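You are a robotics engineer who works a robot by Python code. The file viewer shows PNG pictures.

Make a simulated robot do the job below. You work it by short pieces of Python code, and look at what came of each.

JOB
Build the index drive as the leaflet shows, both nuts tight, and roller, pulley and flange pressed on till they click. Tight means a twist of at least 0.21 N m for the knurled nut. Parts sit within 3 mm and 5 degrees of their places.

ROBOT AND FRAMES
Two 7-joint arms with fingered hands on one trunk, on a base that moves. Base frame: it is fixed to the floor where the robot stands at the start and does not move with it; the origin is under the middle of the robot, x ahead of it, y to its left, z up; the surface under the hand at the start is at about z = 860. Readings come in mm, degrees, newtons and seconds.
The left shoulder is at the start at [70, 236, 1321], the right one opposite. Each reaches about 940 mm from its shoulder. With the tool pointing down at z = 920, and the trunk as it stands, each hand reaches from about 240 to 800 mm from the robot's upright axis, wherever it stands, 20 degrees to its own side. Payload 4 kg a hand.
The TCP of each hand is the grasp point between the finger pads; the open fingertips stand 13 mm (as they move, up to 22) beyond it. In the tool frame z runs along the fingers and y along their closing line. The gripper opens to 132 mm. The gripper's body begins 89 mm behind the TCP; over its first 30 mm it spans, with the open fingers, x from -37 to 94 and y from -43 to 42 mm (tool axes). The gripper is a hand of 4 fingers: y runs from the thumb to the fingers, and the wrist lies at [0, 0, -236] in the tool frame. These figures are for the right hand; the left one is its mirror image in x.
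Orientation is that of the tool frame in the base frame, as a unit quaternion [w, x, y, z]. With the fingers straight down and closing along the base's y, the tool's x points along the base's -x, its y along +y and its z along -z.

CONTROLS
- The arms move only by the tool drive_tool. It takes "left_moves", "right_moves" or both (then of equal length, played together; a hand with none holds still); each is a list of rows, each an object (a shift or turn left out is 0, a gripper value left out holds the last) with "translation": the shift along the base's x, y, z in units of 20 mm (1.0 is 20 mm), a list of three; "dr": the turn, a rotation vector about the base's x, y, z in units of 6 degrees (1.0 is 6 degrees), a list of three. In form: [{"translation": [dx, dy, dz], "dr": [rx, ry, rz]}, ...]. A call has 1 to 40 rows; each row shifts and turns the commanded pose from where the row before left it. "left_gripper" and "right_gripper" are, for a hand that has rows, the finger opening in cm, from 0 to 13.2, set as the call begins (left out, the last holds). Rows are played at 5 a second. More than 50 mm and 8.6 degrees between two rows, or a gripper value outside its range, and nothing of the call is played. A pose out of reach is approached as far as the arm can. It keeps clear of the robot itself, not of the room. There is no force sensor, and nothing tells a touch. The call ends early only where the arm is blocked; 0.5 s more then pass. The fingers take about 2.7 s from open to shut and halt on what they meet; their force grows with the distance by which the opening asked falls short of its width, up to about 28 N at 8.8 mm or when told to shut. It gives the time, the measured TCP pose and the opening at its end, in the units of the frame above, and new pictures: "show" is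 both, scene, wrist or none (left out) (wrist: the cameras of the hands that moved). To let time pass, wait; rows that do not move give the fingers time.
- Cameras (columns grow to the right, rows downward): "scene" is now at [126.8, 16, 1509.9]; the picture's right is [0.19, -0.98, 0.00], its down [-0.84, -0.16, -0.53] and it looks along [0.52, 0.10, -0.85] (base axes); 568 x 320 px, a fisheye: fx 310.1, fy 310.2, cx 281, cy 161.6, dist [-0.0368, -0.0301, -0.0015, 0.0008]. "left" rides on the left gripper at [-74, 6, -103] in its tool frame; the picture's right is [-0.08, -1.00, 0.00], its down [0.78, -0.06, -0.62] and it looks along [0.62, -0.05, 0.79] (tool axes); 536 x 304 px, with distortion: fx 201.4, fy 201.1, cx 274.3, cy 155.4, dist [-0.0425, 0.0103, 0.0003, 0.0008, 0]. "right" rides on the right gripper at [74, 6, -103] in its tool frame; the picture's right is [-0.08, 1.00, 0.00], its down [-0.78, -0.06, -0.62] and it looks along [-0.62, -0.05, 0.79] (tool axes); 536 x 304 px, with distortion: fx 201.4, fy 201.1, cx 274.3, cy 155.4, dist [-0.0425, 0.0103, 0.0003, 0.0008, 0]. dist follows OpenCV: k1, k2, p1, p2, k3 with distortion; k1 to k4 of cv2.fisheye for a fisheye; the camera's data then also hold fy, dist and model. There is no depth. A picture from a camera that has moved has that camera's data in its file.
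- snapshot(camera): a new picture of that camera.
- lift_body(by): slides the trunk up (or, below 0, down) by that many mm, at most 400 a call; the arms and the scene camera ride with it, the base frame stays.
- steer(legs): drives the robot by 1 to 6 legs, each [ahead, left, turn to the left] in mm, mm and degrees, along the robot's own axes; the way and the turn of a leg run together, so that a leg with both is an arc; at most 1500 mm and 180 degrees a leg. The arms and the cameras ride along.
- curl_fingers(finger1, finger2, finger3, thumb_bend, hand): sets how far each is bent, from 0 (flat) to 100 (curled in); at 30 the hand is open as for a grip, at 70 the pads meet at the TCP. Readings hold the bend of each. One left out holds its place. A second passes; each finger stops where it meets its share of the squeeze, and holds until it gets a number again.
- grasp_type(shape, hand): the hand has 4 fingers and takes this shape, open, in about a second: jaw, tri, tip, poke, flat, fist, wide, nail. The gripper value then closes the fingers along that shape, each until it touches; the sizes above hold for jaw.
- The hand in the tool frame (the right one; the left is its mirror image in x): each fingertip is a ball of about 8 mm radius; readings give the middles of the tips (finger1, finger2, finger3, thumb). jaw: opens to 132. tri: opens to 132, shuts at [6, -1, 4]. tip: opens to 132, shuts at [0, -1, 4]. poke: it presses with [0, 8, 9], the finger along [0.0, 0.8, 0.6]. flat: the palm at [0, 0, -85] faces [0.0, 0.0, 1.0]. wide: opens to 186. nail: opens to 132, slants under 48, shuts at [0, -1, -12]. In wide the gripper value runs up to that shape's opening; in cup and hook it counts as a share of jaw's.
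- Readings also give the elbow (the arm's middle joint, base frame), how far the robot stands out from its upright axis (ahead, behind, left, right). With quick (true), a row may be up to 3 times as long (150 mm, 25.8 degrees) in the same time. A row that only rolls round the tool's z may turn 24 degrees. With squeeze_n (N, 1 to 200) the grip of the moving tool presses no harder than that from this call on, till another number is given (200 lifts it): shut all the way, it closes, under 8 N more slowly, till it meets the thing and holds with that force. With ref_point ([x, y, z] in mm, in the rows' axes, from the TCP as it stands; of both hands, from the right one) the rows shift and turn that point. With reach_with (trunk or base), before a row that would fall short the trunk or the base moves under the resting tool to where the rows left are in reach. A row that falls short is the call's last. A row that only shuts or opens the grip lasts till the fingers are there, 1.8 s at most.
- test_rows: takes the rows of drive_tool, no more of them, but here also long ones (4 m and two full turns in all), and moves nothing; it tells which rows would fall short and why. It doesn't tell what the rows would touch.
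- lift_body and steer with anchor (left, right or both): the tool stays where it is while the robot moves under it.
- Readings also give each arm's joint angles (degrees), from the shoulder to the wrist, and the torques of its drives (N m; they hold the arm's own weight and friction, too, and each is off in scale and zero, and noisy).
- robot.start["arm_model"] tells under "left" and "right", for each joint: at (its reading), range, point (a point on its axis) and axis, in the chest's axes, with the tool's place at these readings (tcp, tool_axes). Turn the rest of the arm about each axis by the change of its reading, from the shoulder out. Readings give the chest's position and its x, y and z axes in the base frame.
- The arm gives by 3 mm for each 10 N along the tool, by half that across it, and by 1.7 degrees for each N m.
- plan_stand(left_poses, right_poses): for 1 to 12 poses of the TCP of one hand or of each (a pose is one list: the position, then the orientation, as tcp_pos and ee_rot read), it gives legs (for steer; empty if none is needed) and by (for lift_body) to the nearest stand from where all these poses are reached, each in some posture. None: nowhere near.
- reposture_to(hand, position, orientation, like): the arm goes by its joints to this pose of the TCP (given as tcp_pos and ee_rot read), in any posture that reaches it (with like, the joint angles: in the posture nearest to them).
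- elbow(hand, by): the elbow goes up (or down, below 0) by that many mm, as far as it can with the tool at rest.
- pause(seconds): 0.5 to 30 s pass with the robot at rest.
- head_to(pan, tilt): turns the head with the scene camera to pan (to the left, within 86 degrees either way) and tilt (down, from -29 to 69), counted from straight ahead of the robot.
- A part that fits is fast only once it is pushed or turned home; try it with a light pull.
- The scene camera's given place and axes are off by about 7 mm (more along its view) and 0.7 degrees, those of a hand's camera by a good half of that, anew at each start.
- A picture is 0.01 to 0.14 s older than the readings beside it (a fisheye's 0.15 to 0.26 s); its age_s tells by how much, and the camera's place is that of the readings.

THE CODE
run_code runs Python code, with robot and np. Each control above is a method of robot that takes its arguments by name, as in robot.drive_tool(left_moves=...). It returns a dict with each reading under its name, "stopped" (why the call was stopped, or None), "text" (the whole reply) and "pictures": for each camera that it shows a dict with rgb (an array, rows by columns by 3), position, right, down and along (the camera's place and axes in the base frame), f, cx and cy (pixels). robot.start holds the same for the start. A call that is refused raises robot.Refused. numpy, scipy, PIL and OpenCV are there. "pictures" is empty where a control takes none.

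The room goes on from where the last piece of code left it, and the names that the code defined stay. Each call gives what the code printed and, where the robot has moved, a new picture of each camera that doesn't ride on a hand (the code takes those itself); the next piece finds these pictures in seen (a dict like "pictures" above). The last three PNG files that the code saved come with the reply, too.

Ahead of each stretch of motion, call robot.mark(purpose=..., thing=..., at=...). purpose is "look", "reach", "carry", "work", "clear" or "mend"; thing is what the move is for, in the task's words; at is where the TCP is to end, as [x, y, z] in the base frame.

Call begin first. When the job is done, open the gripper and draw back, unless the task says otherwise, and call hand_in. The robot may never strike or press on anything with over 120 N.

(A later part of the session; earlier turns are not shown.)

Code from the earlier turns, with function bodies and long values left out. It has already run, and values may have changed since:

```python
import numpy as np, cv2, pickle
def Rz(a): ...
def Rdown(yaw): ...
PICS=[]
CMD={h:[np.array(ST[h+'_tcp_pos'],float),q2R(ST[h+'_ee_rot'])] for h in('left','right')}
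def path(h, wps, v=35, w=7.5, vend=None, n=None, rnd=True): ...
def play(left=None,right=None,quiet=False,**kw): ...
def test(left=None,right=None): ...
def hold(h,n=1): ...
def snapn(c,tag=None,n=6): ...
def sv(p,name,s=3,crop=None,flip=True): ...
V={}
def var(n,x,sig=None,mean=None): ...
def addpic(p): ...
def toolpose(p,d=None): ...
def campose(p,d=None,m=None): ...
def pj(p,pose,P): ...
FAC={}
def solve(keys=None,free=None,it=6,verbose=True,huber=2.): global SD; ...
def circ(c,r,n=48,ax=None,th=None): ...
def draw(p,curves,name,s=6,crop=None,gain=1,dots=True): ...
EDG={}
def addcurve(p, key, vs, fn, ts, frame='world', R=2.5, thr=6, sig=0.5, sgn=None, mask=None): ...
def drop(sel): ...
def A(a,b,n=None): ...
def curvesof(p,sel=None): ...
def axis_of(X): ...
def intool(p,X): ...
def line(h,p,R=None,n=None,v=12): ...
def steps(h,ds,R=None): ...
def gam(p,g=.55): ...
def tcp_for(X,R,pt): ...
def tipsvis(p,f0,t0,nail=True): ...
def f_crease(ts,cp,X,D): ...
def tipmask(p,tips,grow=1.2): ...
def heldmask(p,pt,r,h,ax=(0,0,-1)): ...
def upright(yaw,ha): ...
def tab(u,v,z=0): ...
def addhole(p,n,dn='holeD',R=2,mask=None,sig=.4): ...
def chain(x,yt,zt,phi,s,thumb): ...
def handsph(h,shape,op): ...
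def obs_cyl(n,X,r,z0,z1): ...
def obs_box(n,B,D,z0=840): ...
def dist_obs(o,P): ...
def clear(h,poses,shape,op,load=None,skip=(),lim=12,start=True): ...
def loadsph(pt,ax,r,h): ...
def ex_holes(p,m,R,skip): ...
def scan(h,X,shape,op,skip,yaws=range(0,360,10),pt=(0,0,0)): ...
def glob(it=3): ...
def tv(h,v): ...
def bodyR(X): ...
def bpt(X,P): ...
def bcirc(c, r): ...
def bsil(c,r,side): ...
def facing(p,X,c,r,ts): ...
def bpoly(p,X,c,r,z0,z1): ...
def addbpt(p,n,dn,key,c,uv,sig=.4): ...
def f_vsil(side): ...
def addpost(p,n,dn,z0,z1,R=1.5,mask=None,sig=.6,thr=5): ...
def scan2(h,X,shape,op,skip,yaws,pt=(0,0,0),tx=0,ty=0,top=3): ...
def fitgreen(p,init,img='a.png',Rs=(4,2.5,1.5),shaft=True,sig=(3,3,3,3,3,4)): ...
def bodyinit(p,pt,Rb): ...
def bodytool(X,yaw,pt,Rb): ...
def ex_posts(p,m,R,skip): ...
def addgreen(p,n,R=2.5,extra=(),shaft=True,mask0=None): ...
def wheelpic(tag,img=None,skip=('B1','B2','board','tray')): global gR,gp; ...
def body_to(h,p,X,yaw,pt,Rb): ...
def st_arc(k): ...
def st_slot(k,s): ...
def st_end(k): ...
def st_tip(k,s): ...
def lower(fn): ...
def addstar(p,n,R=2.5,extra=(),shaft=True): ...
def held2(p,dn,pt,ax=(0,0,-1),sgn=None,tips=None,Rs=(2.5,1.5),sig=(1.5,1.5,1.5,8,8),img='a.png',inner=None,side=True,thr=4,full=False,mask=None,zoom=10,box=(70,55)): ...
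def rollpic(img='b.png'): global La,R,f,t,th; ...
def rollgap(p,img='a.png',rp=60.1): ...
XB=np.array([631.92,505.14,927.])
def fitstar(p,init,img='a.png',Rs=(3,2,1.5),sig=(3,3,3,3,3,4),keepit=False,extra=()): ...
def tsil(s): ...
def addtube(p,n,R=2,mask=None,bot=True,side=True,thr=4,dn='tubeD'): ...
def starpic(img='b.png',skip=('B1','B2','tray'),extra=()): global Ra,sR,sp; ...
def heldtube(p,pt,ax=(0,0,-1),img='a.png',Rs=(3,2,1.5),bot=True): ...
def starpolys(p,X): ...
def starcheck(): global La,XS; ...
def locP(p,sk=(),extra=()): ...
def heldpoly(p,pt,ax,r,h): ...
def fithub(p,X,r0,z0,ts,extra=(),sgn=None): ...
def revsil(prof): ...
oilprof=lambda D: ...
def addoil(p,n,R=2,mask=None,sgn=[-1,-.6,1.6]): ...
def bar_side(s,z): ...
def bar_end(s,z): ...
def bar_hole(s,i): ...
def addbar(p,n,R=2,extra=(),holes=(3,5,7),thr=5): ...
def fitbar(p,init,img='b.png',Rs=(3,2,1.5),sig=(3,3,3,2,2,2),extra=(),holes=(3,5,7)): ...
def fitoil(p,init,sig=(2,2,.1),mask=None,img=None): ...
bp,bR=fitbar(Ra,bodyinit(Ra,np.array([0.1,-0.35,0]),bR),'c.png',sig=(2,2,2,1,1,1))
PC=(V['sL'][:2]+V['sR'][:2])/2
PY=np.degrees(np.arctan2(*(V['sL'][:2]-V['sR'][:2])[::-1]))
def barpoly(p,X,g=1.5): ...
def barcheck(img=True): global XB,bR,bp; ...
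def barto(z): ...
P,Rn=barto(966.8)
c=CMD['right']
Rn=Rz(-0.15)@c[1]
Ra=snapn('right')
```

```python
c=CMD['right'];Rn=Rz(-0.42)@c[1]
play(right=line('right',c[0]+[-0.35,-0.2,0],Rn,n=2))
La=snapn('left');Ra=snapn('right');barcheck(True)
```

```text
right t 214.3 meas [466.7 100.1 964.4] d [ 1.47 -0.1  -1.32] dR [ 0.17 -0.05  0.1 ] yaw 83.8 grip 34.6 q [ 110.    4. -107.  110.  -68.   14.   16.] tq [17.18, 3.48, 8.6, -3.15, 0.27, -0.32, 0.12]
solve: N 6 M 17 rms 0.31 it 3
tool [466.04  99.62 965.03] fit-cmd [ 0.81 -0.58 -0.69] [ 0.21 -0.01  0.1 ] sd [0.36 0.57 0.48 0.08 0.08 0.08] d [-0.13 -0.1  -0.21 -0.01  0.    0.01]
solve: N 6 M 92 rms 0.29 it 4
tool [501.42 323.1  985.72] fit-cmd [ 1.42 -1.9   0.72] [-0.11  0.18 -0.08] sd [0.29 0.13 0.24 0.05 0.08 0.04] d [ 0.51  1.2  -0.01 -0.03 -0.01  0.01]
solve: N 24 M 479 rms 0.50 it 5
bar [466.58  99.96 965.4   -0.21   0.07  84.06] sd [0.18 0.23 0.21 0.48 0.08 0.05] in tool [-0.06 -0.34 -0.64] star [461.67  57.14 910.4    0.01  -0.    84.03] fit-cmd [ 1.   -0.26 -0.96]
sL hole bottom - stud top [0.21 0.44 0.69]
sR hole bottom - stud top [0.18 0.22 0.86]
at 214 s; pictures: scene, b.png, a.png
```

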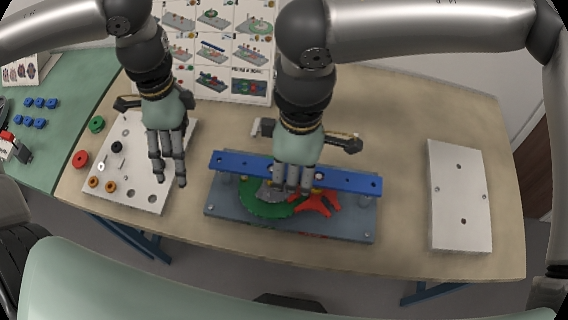

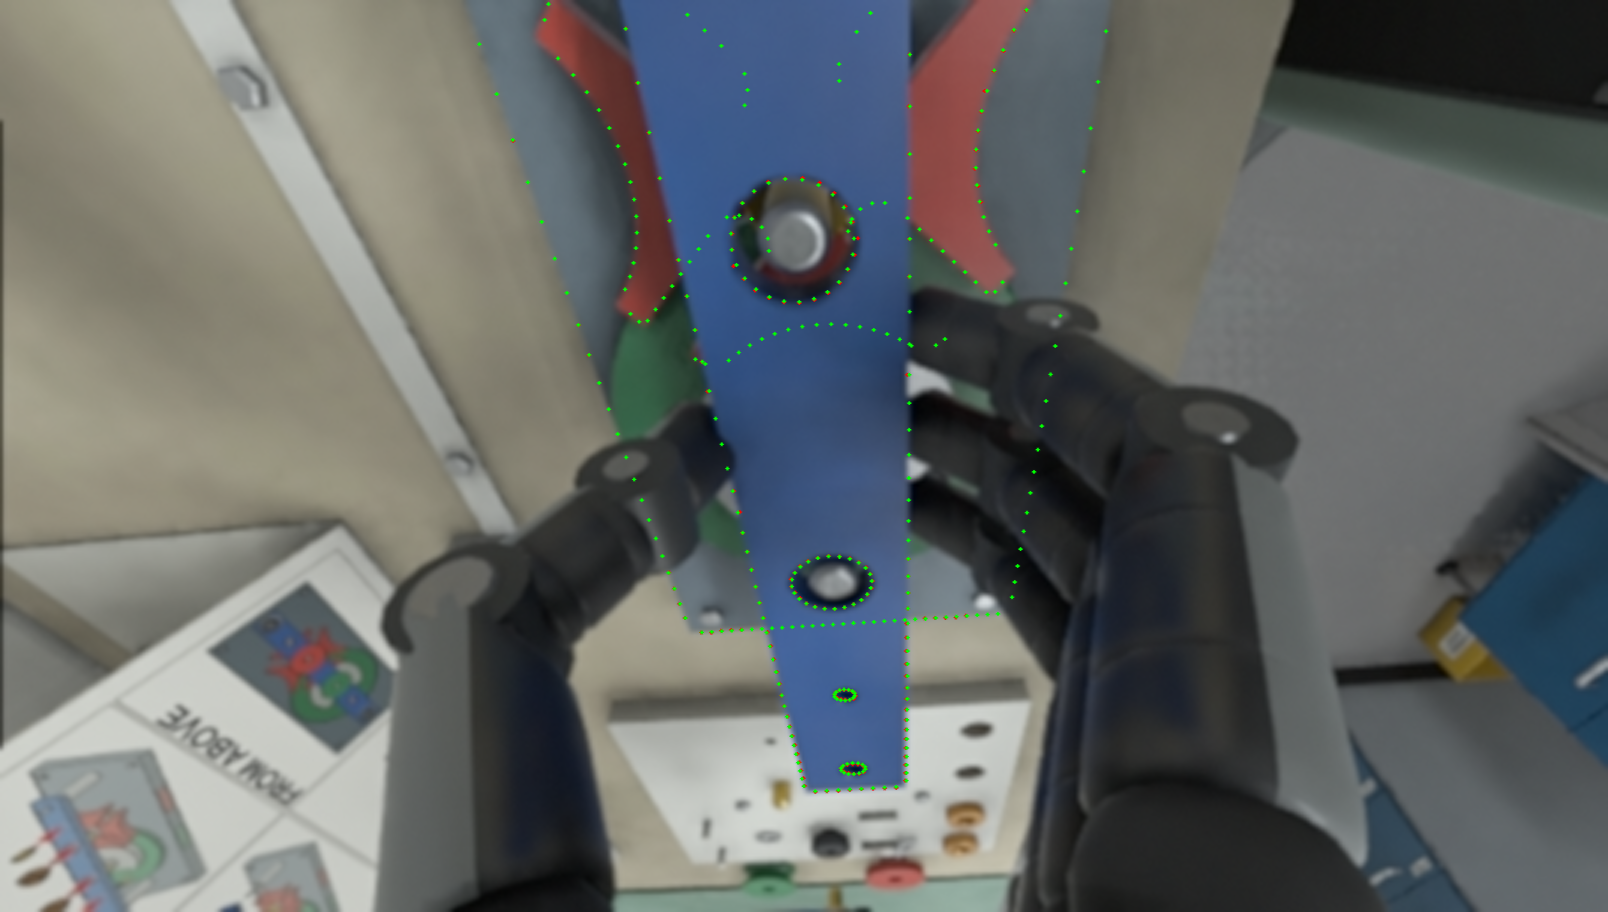

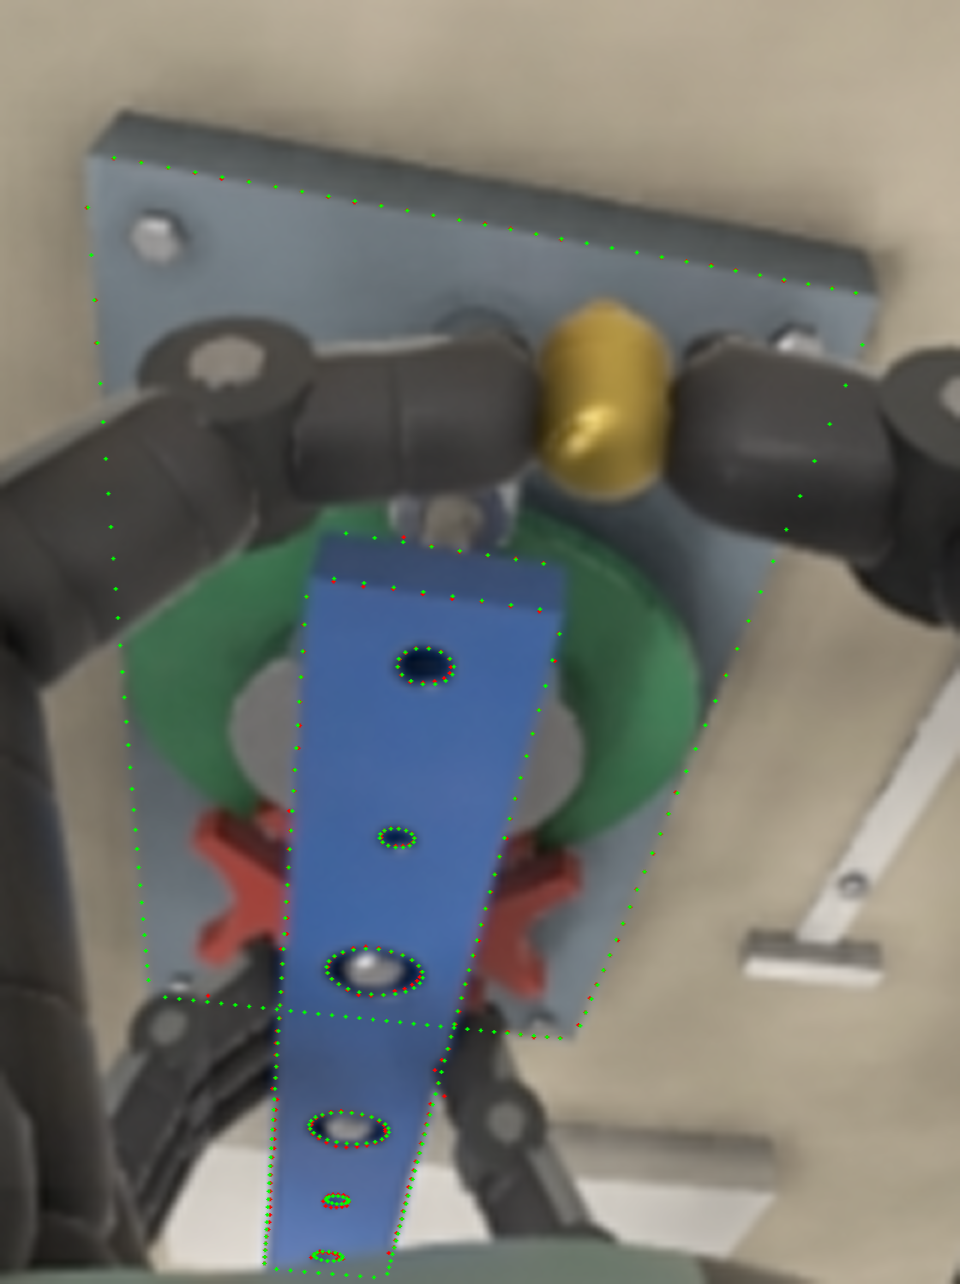

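```python
play(right=steps('right',[[0,-.1,-1.2],-1.5,-2,-2,-1.5]))
La=snapn('left');Ra=snapn('right');barcheck(False)
if abs(XB[4])<0.6 and XB[2]<958.6:
    dz=XB[2]-941.0
    play(right=steps('right',list(-dz*np.array([2,3.5,4,3.5,2,1])/16)))
    La=snapn('left');Ra=snapn('right');barcheck(True)
Sa=snapn('scene');sv(Sa,'c.png',6,(190,120,410,260))
```

```text
right t 215.6 meas [465.8 100.6 956.5] d [ 0.57  0.5  -1.02] dR [ 0.17 -0.05  0.1 ] yaw 83.8 grip 34.6 q [ 109.    4. -108.  110.  -68.   13.   16.] tq [16.71, 2.69, 8.39, -3.23, 0.34, -0.38, 0.14]
solve: N 6 M 17 rms 0.28 it 2
tool [465.23 100.54 956.54] fit-cmd [ 0.    0.44 -0.97] [ 0.16 -0.03  0.11] sd [0.37 0.57 0.46 0.08 0.08 0.08] d [-0.25 -0.2  -0.42 -0.02 -0.    0.02]
solve: N 6 M 93 rms 0.42 it 5
tool [501.41 323.27 985.6 ] fit-cmd [ 1.41 -1.73  0.6 ] [-0.09  0.18 -0.07] sd [0.29 0.13 0.24 0.05 0.08 0.04] d [ 0.5   1.18 -0.09 -0.01 -0.02  0.02]
solve: N 24 M 473 rms 0.58 it 6
bar [465.68 100.4  957.31  -0.22   0.12  84.07] sd [0.18 0.22 0.2  0.49 0.08 0.05] in tool [-0.04 -0.36 -0.83] star [461.69  57.32 910.44  -0.     0.01  84.21] fit-cmd [ 0.07  0.31 -1.04]
sL hole bottom - stud top [-0.7   0.87 -7.53]
sR hole bottom - stud top [-0.7   0.65 -7.11]
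right t 217.1 meas [464.7 100.6 941.9] d [-0.53  0.5   0.69] dR [ 0.17 -0.05  0.1 ] yaw 83.8 grip 34.6 q [ 107.    4. -109.  109.  -67.   11.   16.] tq [16.04, 1.91, 8.19, -2.59, 0.47, -0.2, 0.1]
solve: N 6 M 20 rms 0.30 it 3
tool [464.98 100.02 941.15] fit-cmd [-0.25 -0.08 -0.06] [ 0.14 -0.01  0.09] sd [0.37 0.58 0.44 0.08 0.08 0.08] d [ 0.41 -0.69 -0.73 -0.06  0.01 -0.01]
solve: N 6 M 92 rms 0.38 it 5
tool [501.31 323.41 985.81] fit-cmd [ 1.31 -1.59  0.81] [-0.18  0.17 -0.1 ] sd [0.3  0.13 0.24 0.05 0.08 0.04] d [ 0.5   1.31  0.02 -0.1  -0.01 -0.01]
solve: N 24 M 444 rms 0.58 it 5
bar [465.55  99.71 941.78   0.09  -0.02  84.02] sd [0.18 0.23 0.19 0.51 0.08 0.05] in tool [ 0.32 -0.41 -1.05] star [461.61  57.02 910.69   0.02   0.08  83.98] fit-cmd [-0.06 -0.02 -0.47]
sL hole bottom - stud top [ -0.77   0.19 -22.78]
sR hole bottom - stud top [ -1.01  -0.   -22.91]
at 217 s; pictures: scene, b.png, a.png, c.png
```

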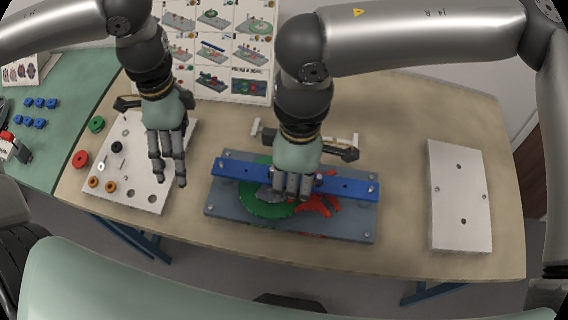

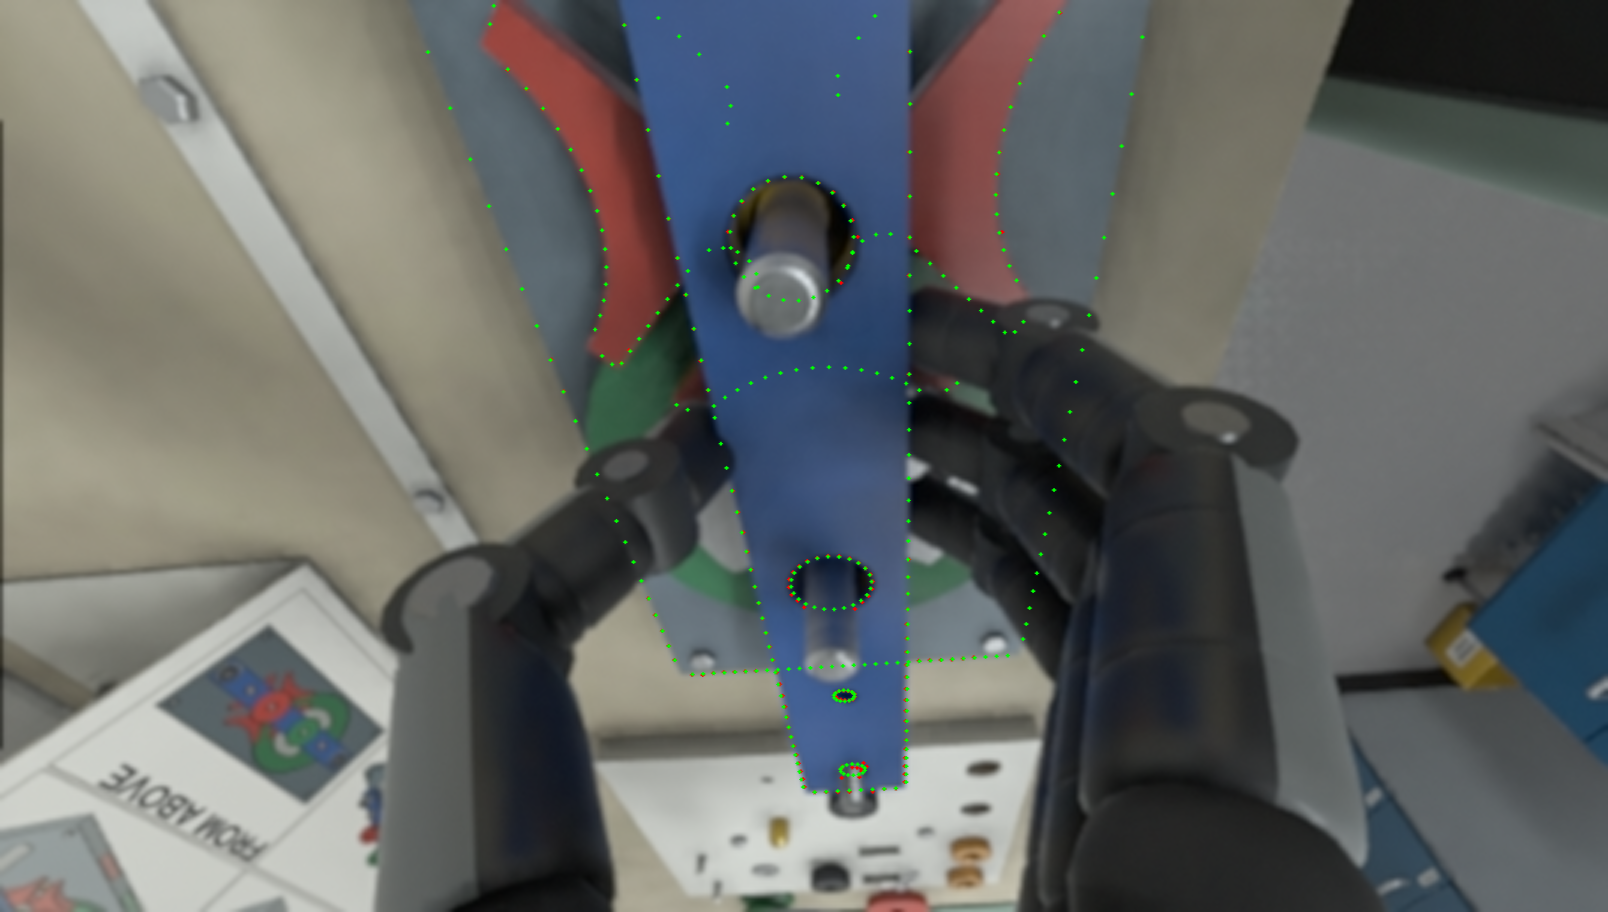

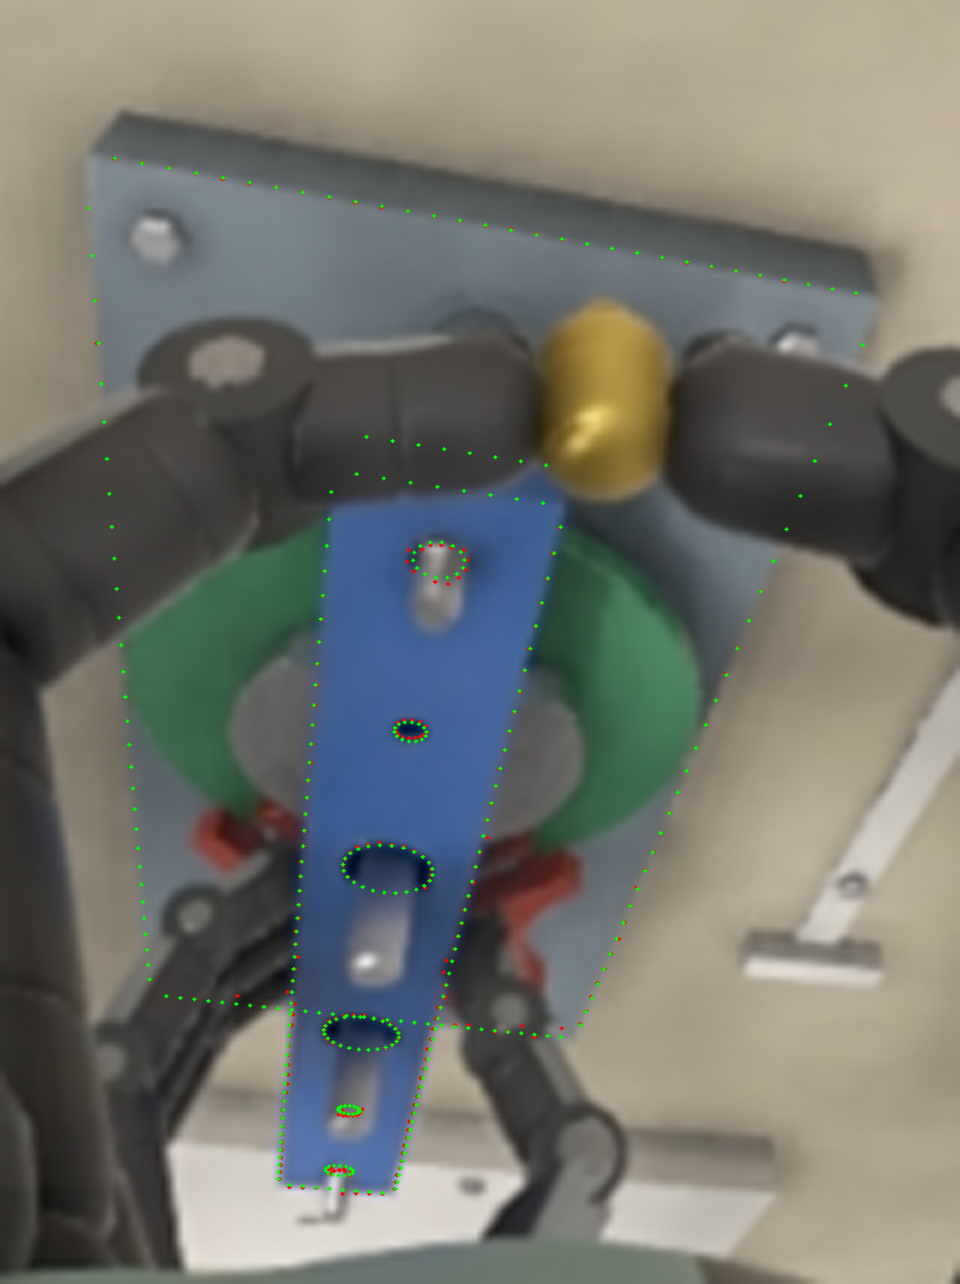

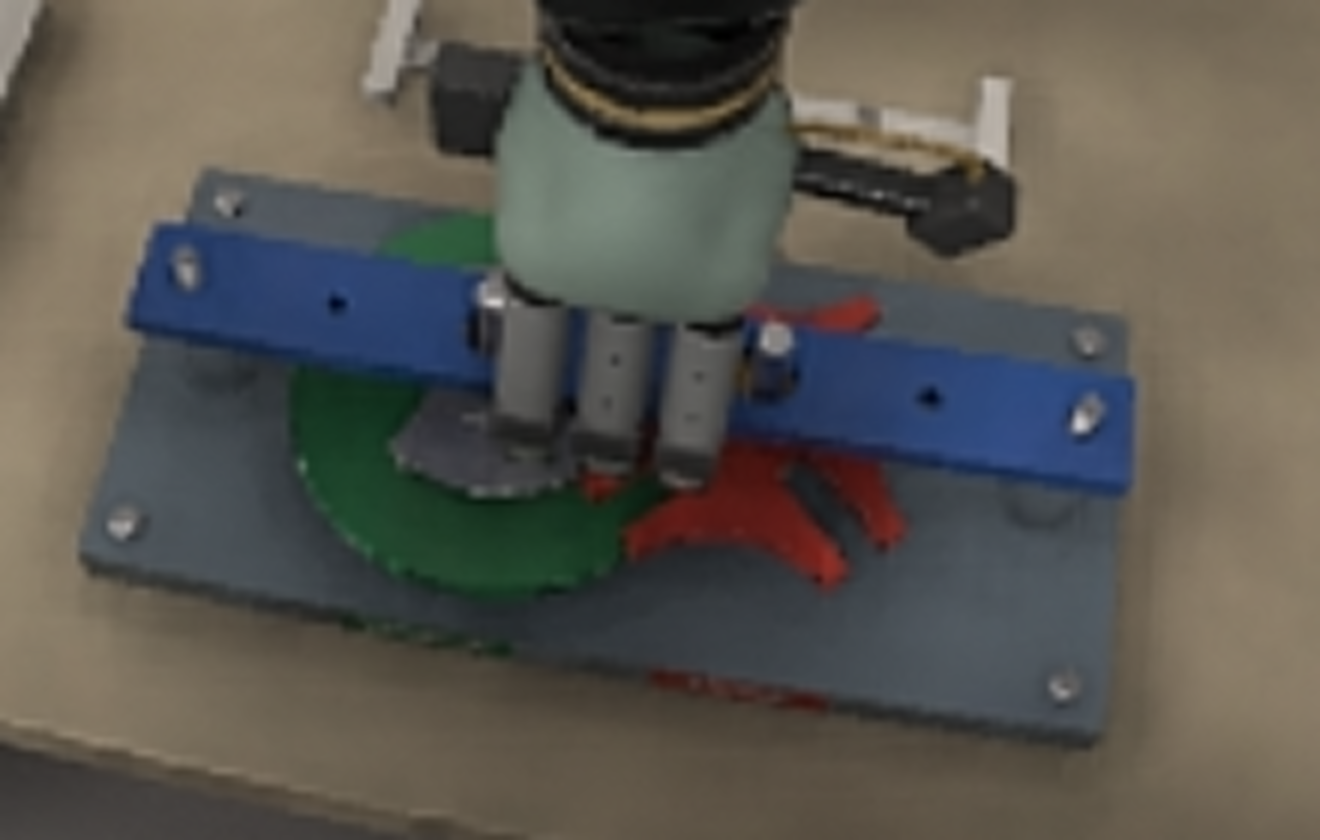

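```python
Rside=[p for p in PICS if p['cam']=='right' and 'cmd' in p and abs(p['tcp'][2]-982)<1.5][-1]
Lside=[p for p in PICS if p['cam']=='left' and 'cmd' in p and p['id']==Rside['id']-1][0]
print(Rside['id'],Lside['id'])
def heldoil(p,pt,ax=(0,0,-1),img='a.png',sig=(.7,2,2,6,6),sgn=[-1,-.6,1.6]):
    t,R=toolpose(p);X=t+R@np.array(pt,float);a=R@np.array(ax,float);n='held%d'%p['id']
    var(n,[*X,np.degrees(np.arctan(a[0]/a[2])),np.degrees(np.arctan(a[1]/a[2]))],[3,3,3,sig[3],sig[4]])
    FAC[('pr',p['id'],'x:'+n)]=([n],lambda X:np.array([((R.T@(X[:3]+axis_of(X)*8-t))[0]-0.1)/sig[0]]))
    ts=np.radians(np.r_[np.linspace(0,62,6),np.linspace(118,180,6),np.linspace(195,345,16)]);m=tipmask(p,[(p['tips'][1],7.8),(p['tips'][3],9.3)],grow=-1)
    for R_ in(2.5,1.5):
        addcurve(p,'c:'+n+':sil',[n,'oilD'],revsil(oilprof),A(0,360,48),R=R_,mask=m,sgn=sgn,thr=4);solve([k for k in FAC if n in FAC[k][0]],free={n},verbose=False)
    X=V[n];pt=R.T@(X[:3]-t);at=R.T@axis_of(X);print('oiler base in tool',pt,'axis',np.degrees(at[:2]),'sd',SD[n]);c=pj(p,campose(p),X[:3]+[0,0,5])[0]
    st=pj(p,campose(p),circ(X[:3]-axis_of(X)*SL,2.6,ax=axis_of(X)))
    if img: draw(gam(p,.7),[EDG[('cv',p['id'],'c:'+n+':sil')],np.vstack(curvesof(p,lambda k:n in k)),st],img,14,(c[0]-45,c[1]-40,c[0]+45,c[1]+30))
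    FAC.pop(('pr',p['id'],'x:'+n));drop(lambda k:k[0]==p['id'] and n in k[1]);return pt,at
SL=9
op,oa=heldoil(Lside,(0.1,-1.2,-2.5));X=V['held%d'%Lside['id']];a=axis_of(X);po=campose(Rside);c=pj(Rside,po,X[:3])[0]
draw(gam(Rside,.7),[pj(Rside,po,revsil(oilprof)(A(0,360,30),po[0],X,V['oilD'])),pj(Rside,po,np.array([X[:3]-a*z for z in(0,5,10,15)]))],'b.png',24,(c[0]-22,c[1]-20,c[0]+22,c[1]+14))
```

```text
118 117
oiler base in tool [-0.52 -1.24 -2.58] axis [ 3.47 -2.32] sd [0.16 0.43 0.66 1.36 2.91]
at 217 s; pictures: a.png, b.png
```

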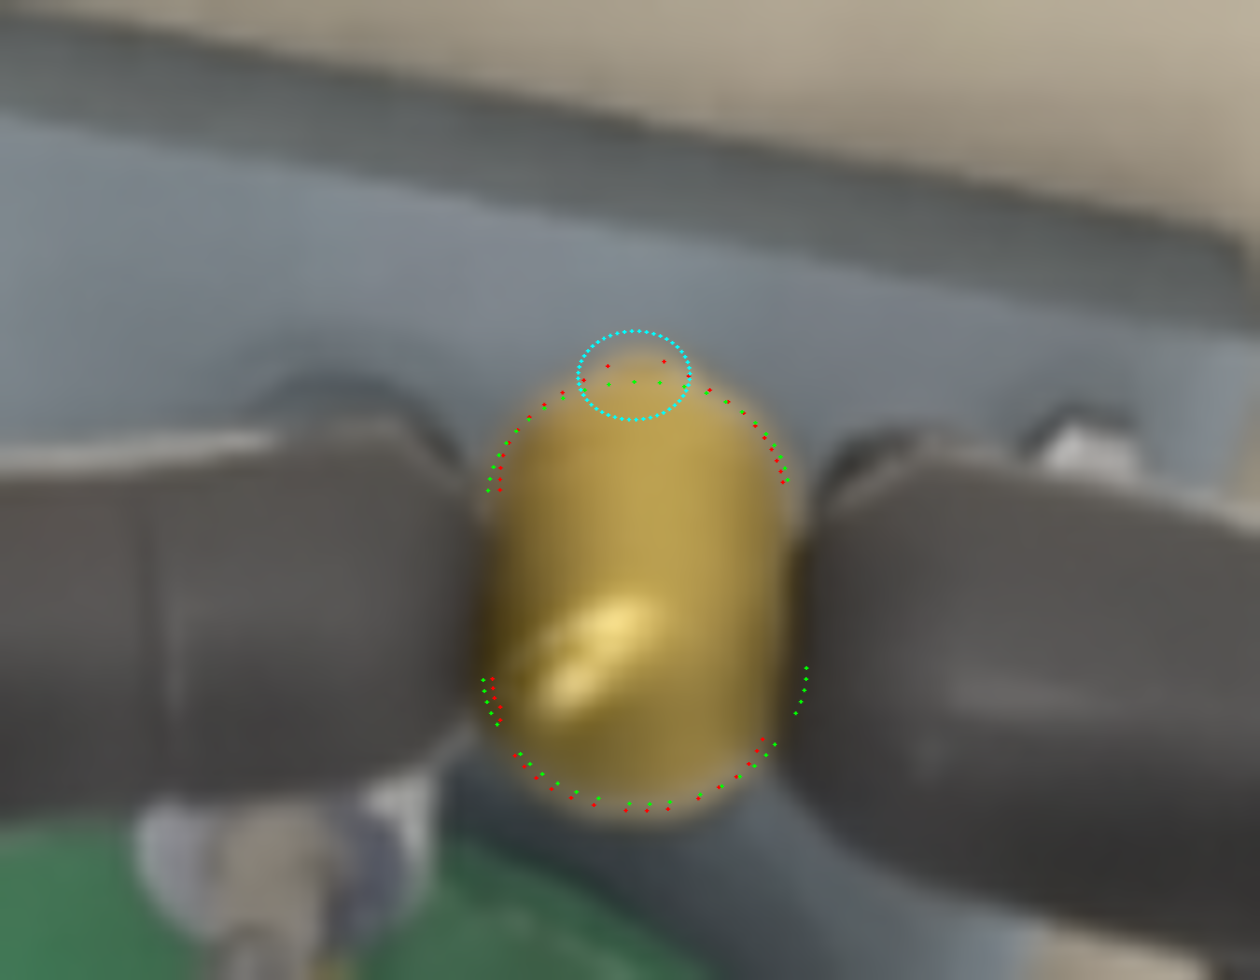

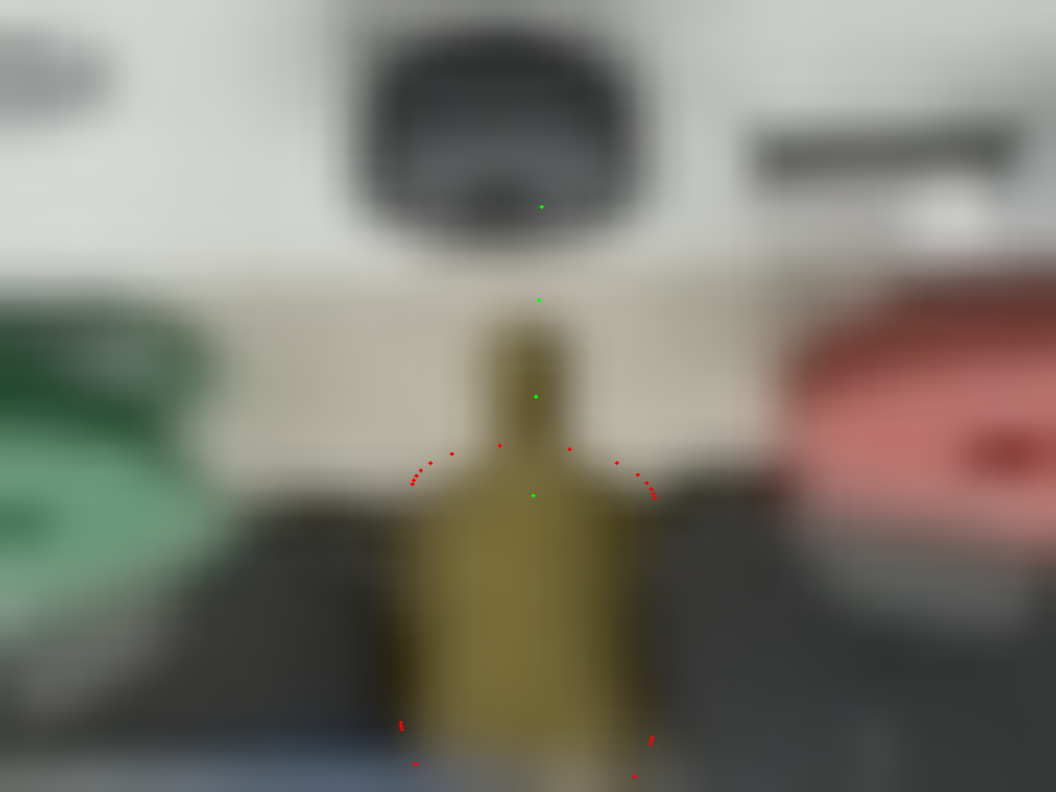

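```python
robot.mark(purpose='clear',thing='bridge bar',at=[466,100,990])
play(right=steps('right',[[0.4,0,-0.8],0,0,0,0]),right_gripper=6.4)
XB=np.array([466.1,99.65,941.3,0,0,84.05]);obs_box('bar',[466.1,99.65,941.3,-5.95],[38.5,325])
H1=bpt(XB,[95.1,0,0])[0];otip=np.array([0.1,-1.3,8.3]);Ro=Rdown(88)
cr=CMD['right'][0];cl=CMD['left'][0]
WR=path('right',[(cr+[0,0,45],None),([485,10,1010],None),([540,-240,1010],None)],v=36)
PL=tcp_for(H1+[-1.7,.5,5],Ro,otip)
WL=path('left',[(PL+[5,25,22],Ro),(PL,None)],v=22)
clear('right',WR,'jaw',64,skip=('bar',));clear('left',WL,'nail',11,load=np.array([[0,-1,6,3.]]))
robot.mark(purpose='carry',thing='oiler',at=[H1[0],H1[1],940])
WL=hold('left',7)+WL
def barfit(p,ex=(),img='b.png',sig=(1,1,.5,.3,.2,.4),holes=(5,7)):
    # the bar as it lies, seen from a hand: returns its pose in this picture's frame
    addpic(p);locP(p,extra=list(ex)+[barpoly(p,XB)])
    ex=list(ex)+[bpoly(p,XB,[s*42.5,0],7.5,0,25) for s in(1,-1)]+[bpoly(p,XB,[s*145,0],5.5,0,14) for s in(1,-1)]+[fn(p) for fn in ONBAR]
    fitbar(p,XB,img,Rs=(2.5,1.5),sig=sig,extra=[e for e in ex if np.isfinite(e).all() and np.abs(e).max()<5000],holes=holes);return V['Br%d'%p['id']]
ONBAR=[]
if test(WL,WR):
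    play(left=WL,right=WR)
    La=snapn('left');addpic(La);X=barfit(La,[heldpoly(La,(0,-1.2,-17),(0,0,-1),7.5,17)]);print('hole in tool',intool(La,bpt(X,[95.1,0,0])[0]));sv(gam(La,.7),'a.png',14,(225,100,315,185))
```

```text
right t 219.4 meas [465.3  99.6 940.5] d [-0.33 -0.5   0.09] dR [ 0.17 -0.05  0.1 ] yaw 83.8 grip 63.3 q [ 107.    4. -109.  109.  -67.   11.   15.] tq [16.38, 2.54, 7.43, -3.2, 0.26, -0.36, 0.08]
clearance all > 12
clearance {'bar': (np.float64(4.3), 8, [0.0, -1.0, 6.0])}
every row is in reach
left t 223.5 meas [474.2 194.1 954.2] d [ 1.24 -0.78 -0.4 ] dR [ 0.09  0.24 -0.11] yaw 87.9 grip 10.1 q [ 114.   33. -116.  129.  -68.    8.    7.] tq [13.88, -1.09, 9.69, -2.12, -0.14, -0.02, 0.13]
right t 223.5 meas [ 540.3 -240.3 1008.6] d [ 0.3 -0.3 -1.4] dR [ 0.33 -0.06  0.1 ] yaw 83.8 grip 63.4 q [ 122.   47. -123.  107.  -76.   18.  -34.] tq [15.48, -4.16, 8.05, -3.59, 0.23, -0.32, 0.06]
solve: N 6 M 55 rms 0.26 it 2
tool [474.05 194.67 954.46] fit-cmd [ 1.09 -0.21 -0.14] [ 0.03  0.25 -0.02] sd [0.19 0.14 0.21 0.05 0.08 0.05] d [-0.68  0.49  0.52 -0.05  0.04  0.05]
solve: N 6 M 123 rms 0.43 it 3
bar world [465.93 100.39 941.25   0.04   0.08  84.08] sd [0.05 0.24 0.2  0.28 0.08 0.03] | in tool [94.52  4.72 13.2 ] axis [-0.09  0.21] dir -176.11
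hole in tool [-0.36 -1.73 13.34]
at 223 s; pictures: scene, b.png, a.png
```

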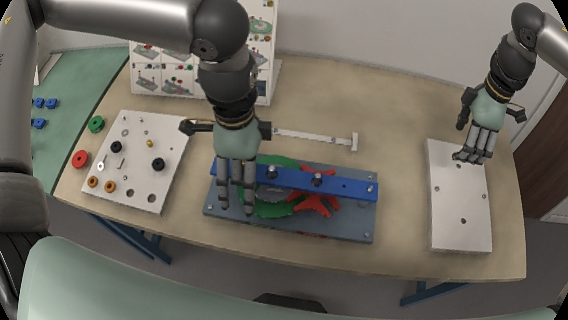

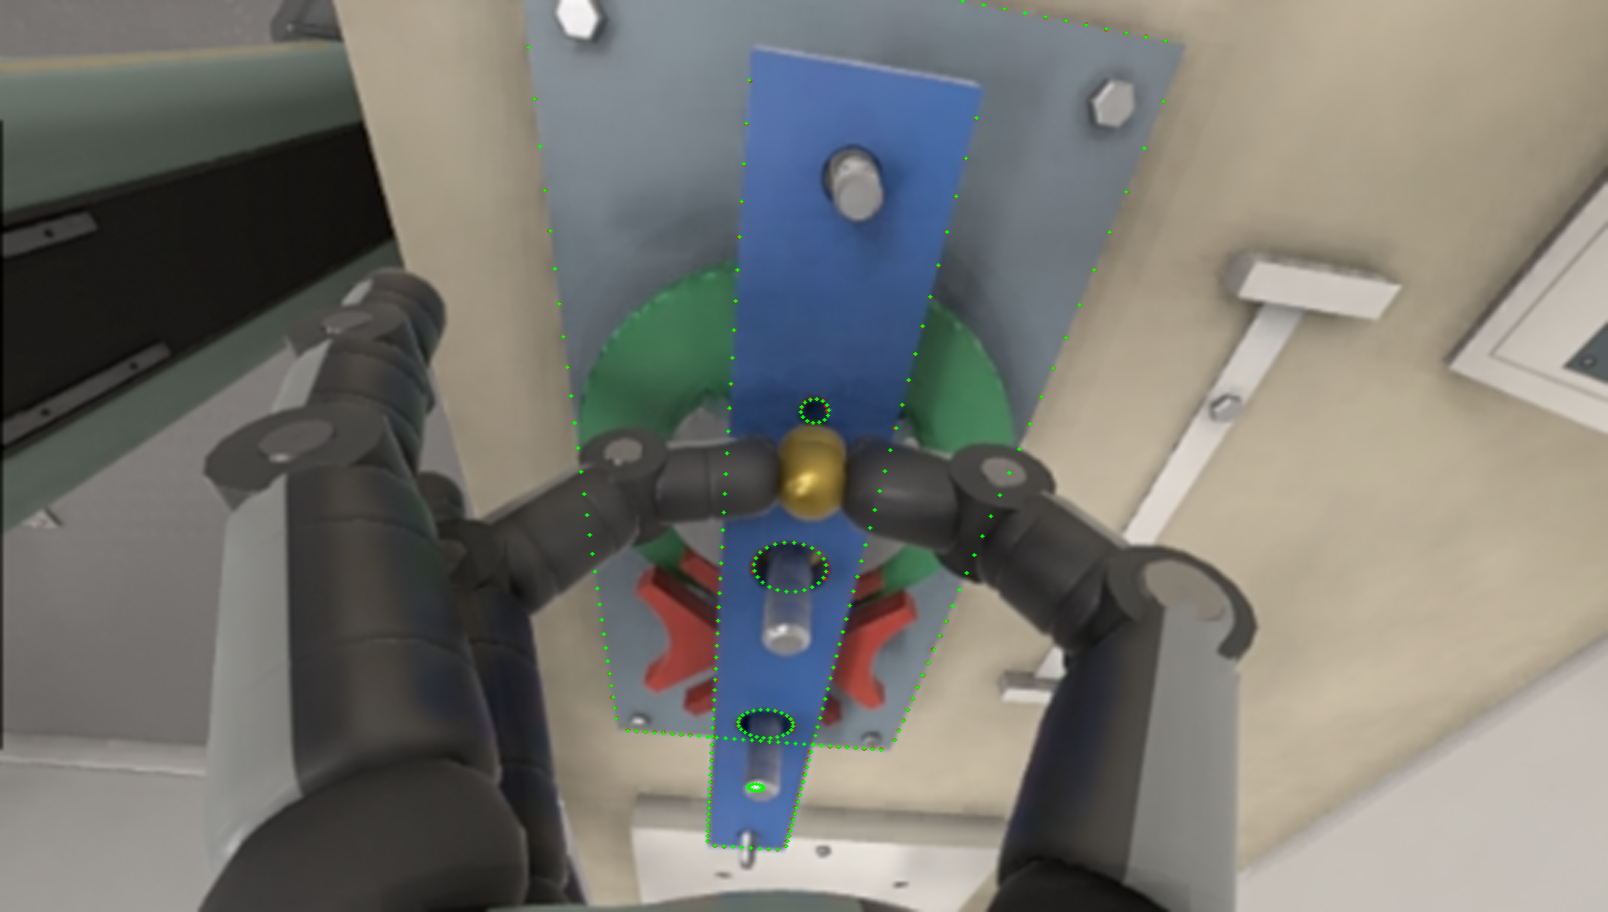

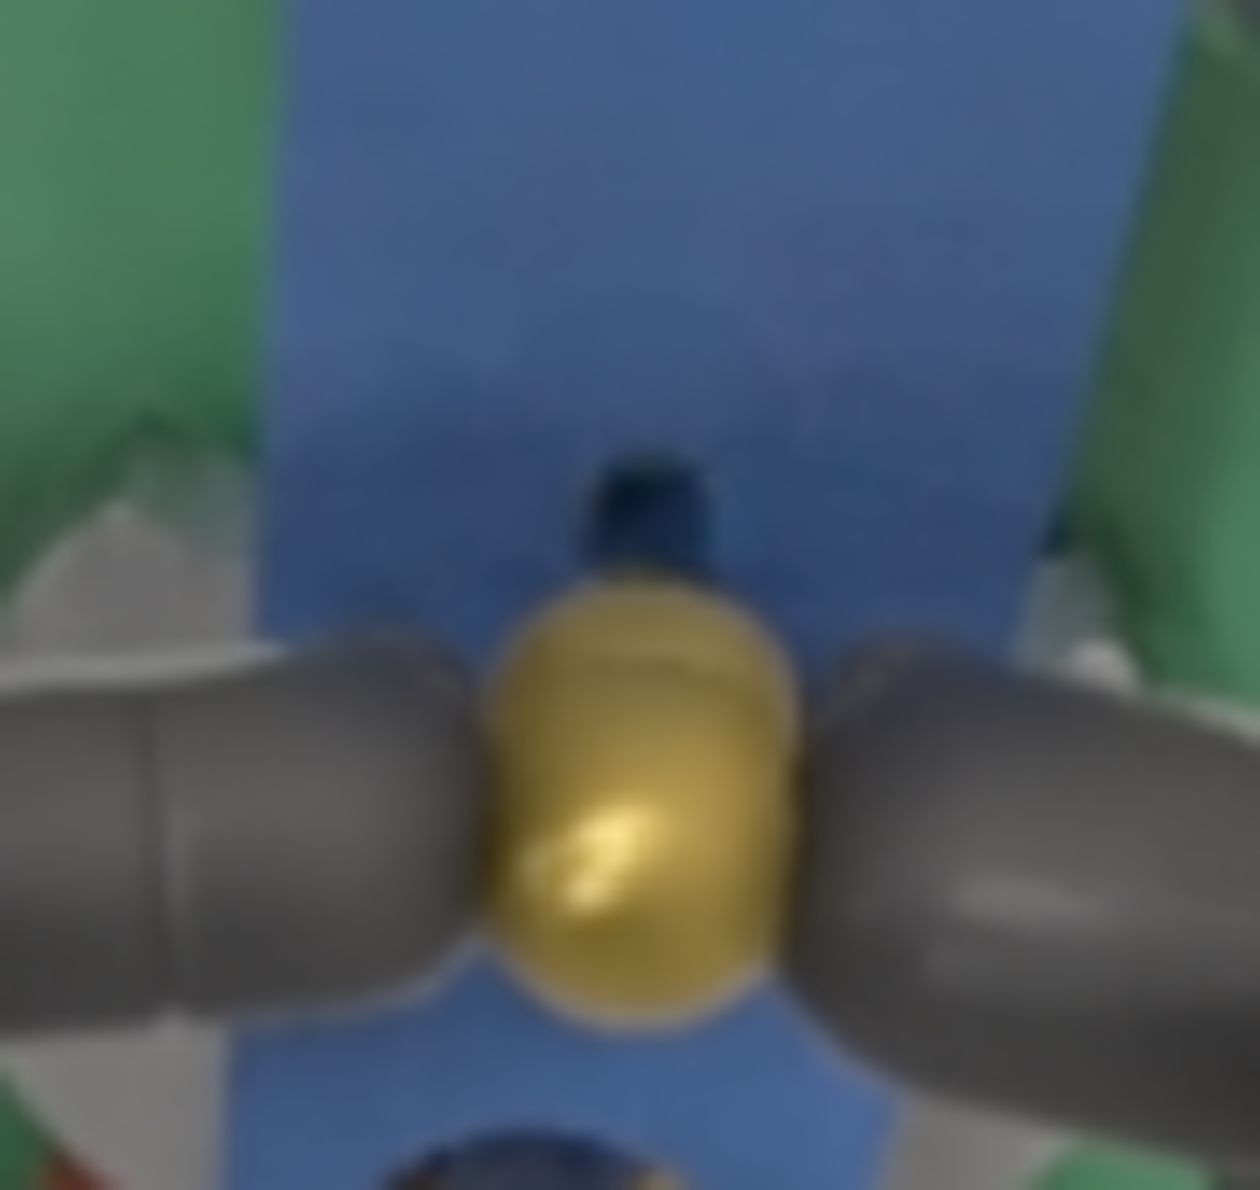

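```python
def oilcheck(v,img='a.png'):
    global La
    La=snapn('left');addpic(La);X=barfit(La,[heldpoly(La,(0,-1.2,-17),(0,0,-1),7.5,19)],img=None);x=intool(La,bpt(X,[v,0,0])[0]);print('hole in tool',x)
    if img: sv(gam(La,.7),img,14,(225,100,315,185))
    return x
d=tv('left',[-0.35,-0.3,0])
play(left=steps('left',[d+[0,0,-2],-1.8]))
x=oilcheck(95.1);e=x[:2]-otip[:2]
if np.linalg.norm(e)<0.8:
    d=tv('left',[e[0]*.6,e[1]*.6,0]);play(left=steps('left',[d+[0,0,-1],-1.5,-1.5,-1.5]));x=oilcheck(95.1,'b.png')
```

```text
left t 224.1 meas [475.5 193.3 950.9] d [ 2.23 -1.92  0.1 ] dR [0.09 0.24 0.06] yaw 88.1 grip 10.1 q [ 113.   33. -116.  128.  -68.    8.    6.] tq [14.16, -2.0, 9.45, -2.35, -0.13, -0.04, 0.12]
solve: N 6 M 53 rms 0.27 it 3
tool [474.99 194.61 951.38] fit-cmd [ 1.72 -0.61  0.58] [0.04 0.24 0.02] sd [0.19 0.15 0.2  0.05 0.08 0.05] d [-0.5   0.86  0.09 -0.05  0.    0.03]
solve: N 6 M 114 rms 0.48 it 3
bar world [465.88 100.2  941.22   0.03   0.13  84.08] sd [0.06 0.31 0.21 0.28 0.09 0.03] | in tool [94.67  5.8  10.14] axis [-0.16  0.22] dir -176.06
hole in tool [-0.2  -0.73 10.38]
left t 225.4 meas [475.5 194.8 944.6] d [ 2.56 -0.62 -0.7 ] dR [0.09 0.24 0.06] yaw 88.1 grip 10.1 q [ 113.   33. -117.  128.  -68.    7.    6.] tq [13.82, -0.99, 9.54, -1.81, -0.13, -0.14, 0.09]
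solve: N 6 M 54 rms 0.23 it 2
tool [475.13 194.93 945.68] fit-cmd [ 2.19 -0.48  0.38] [ 0.06  0.3  -0.01] sd [0.18 0.13 0.19 0.05 0.08 0.05] d [-0.81  0.36 -0.13 -0.    0.04  0.04]
solve: N 6 M 115 rms 0.49 it 3
bar world [466.02 100.07 941.2    0.05   0.08  84.04] sd [0.06 0.3  0.2  0.28 0.08 0.03] | in tool [95.12  5.74  4.42] axis [-0.13  0.25] dir -176.06
hole in tool [ 0.25 -0.8   4.6 ]
at 225 s; pictures: scene, a.png, b.png
```

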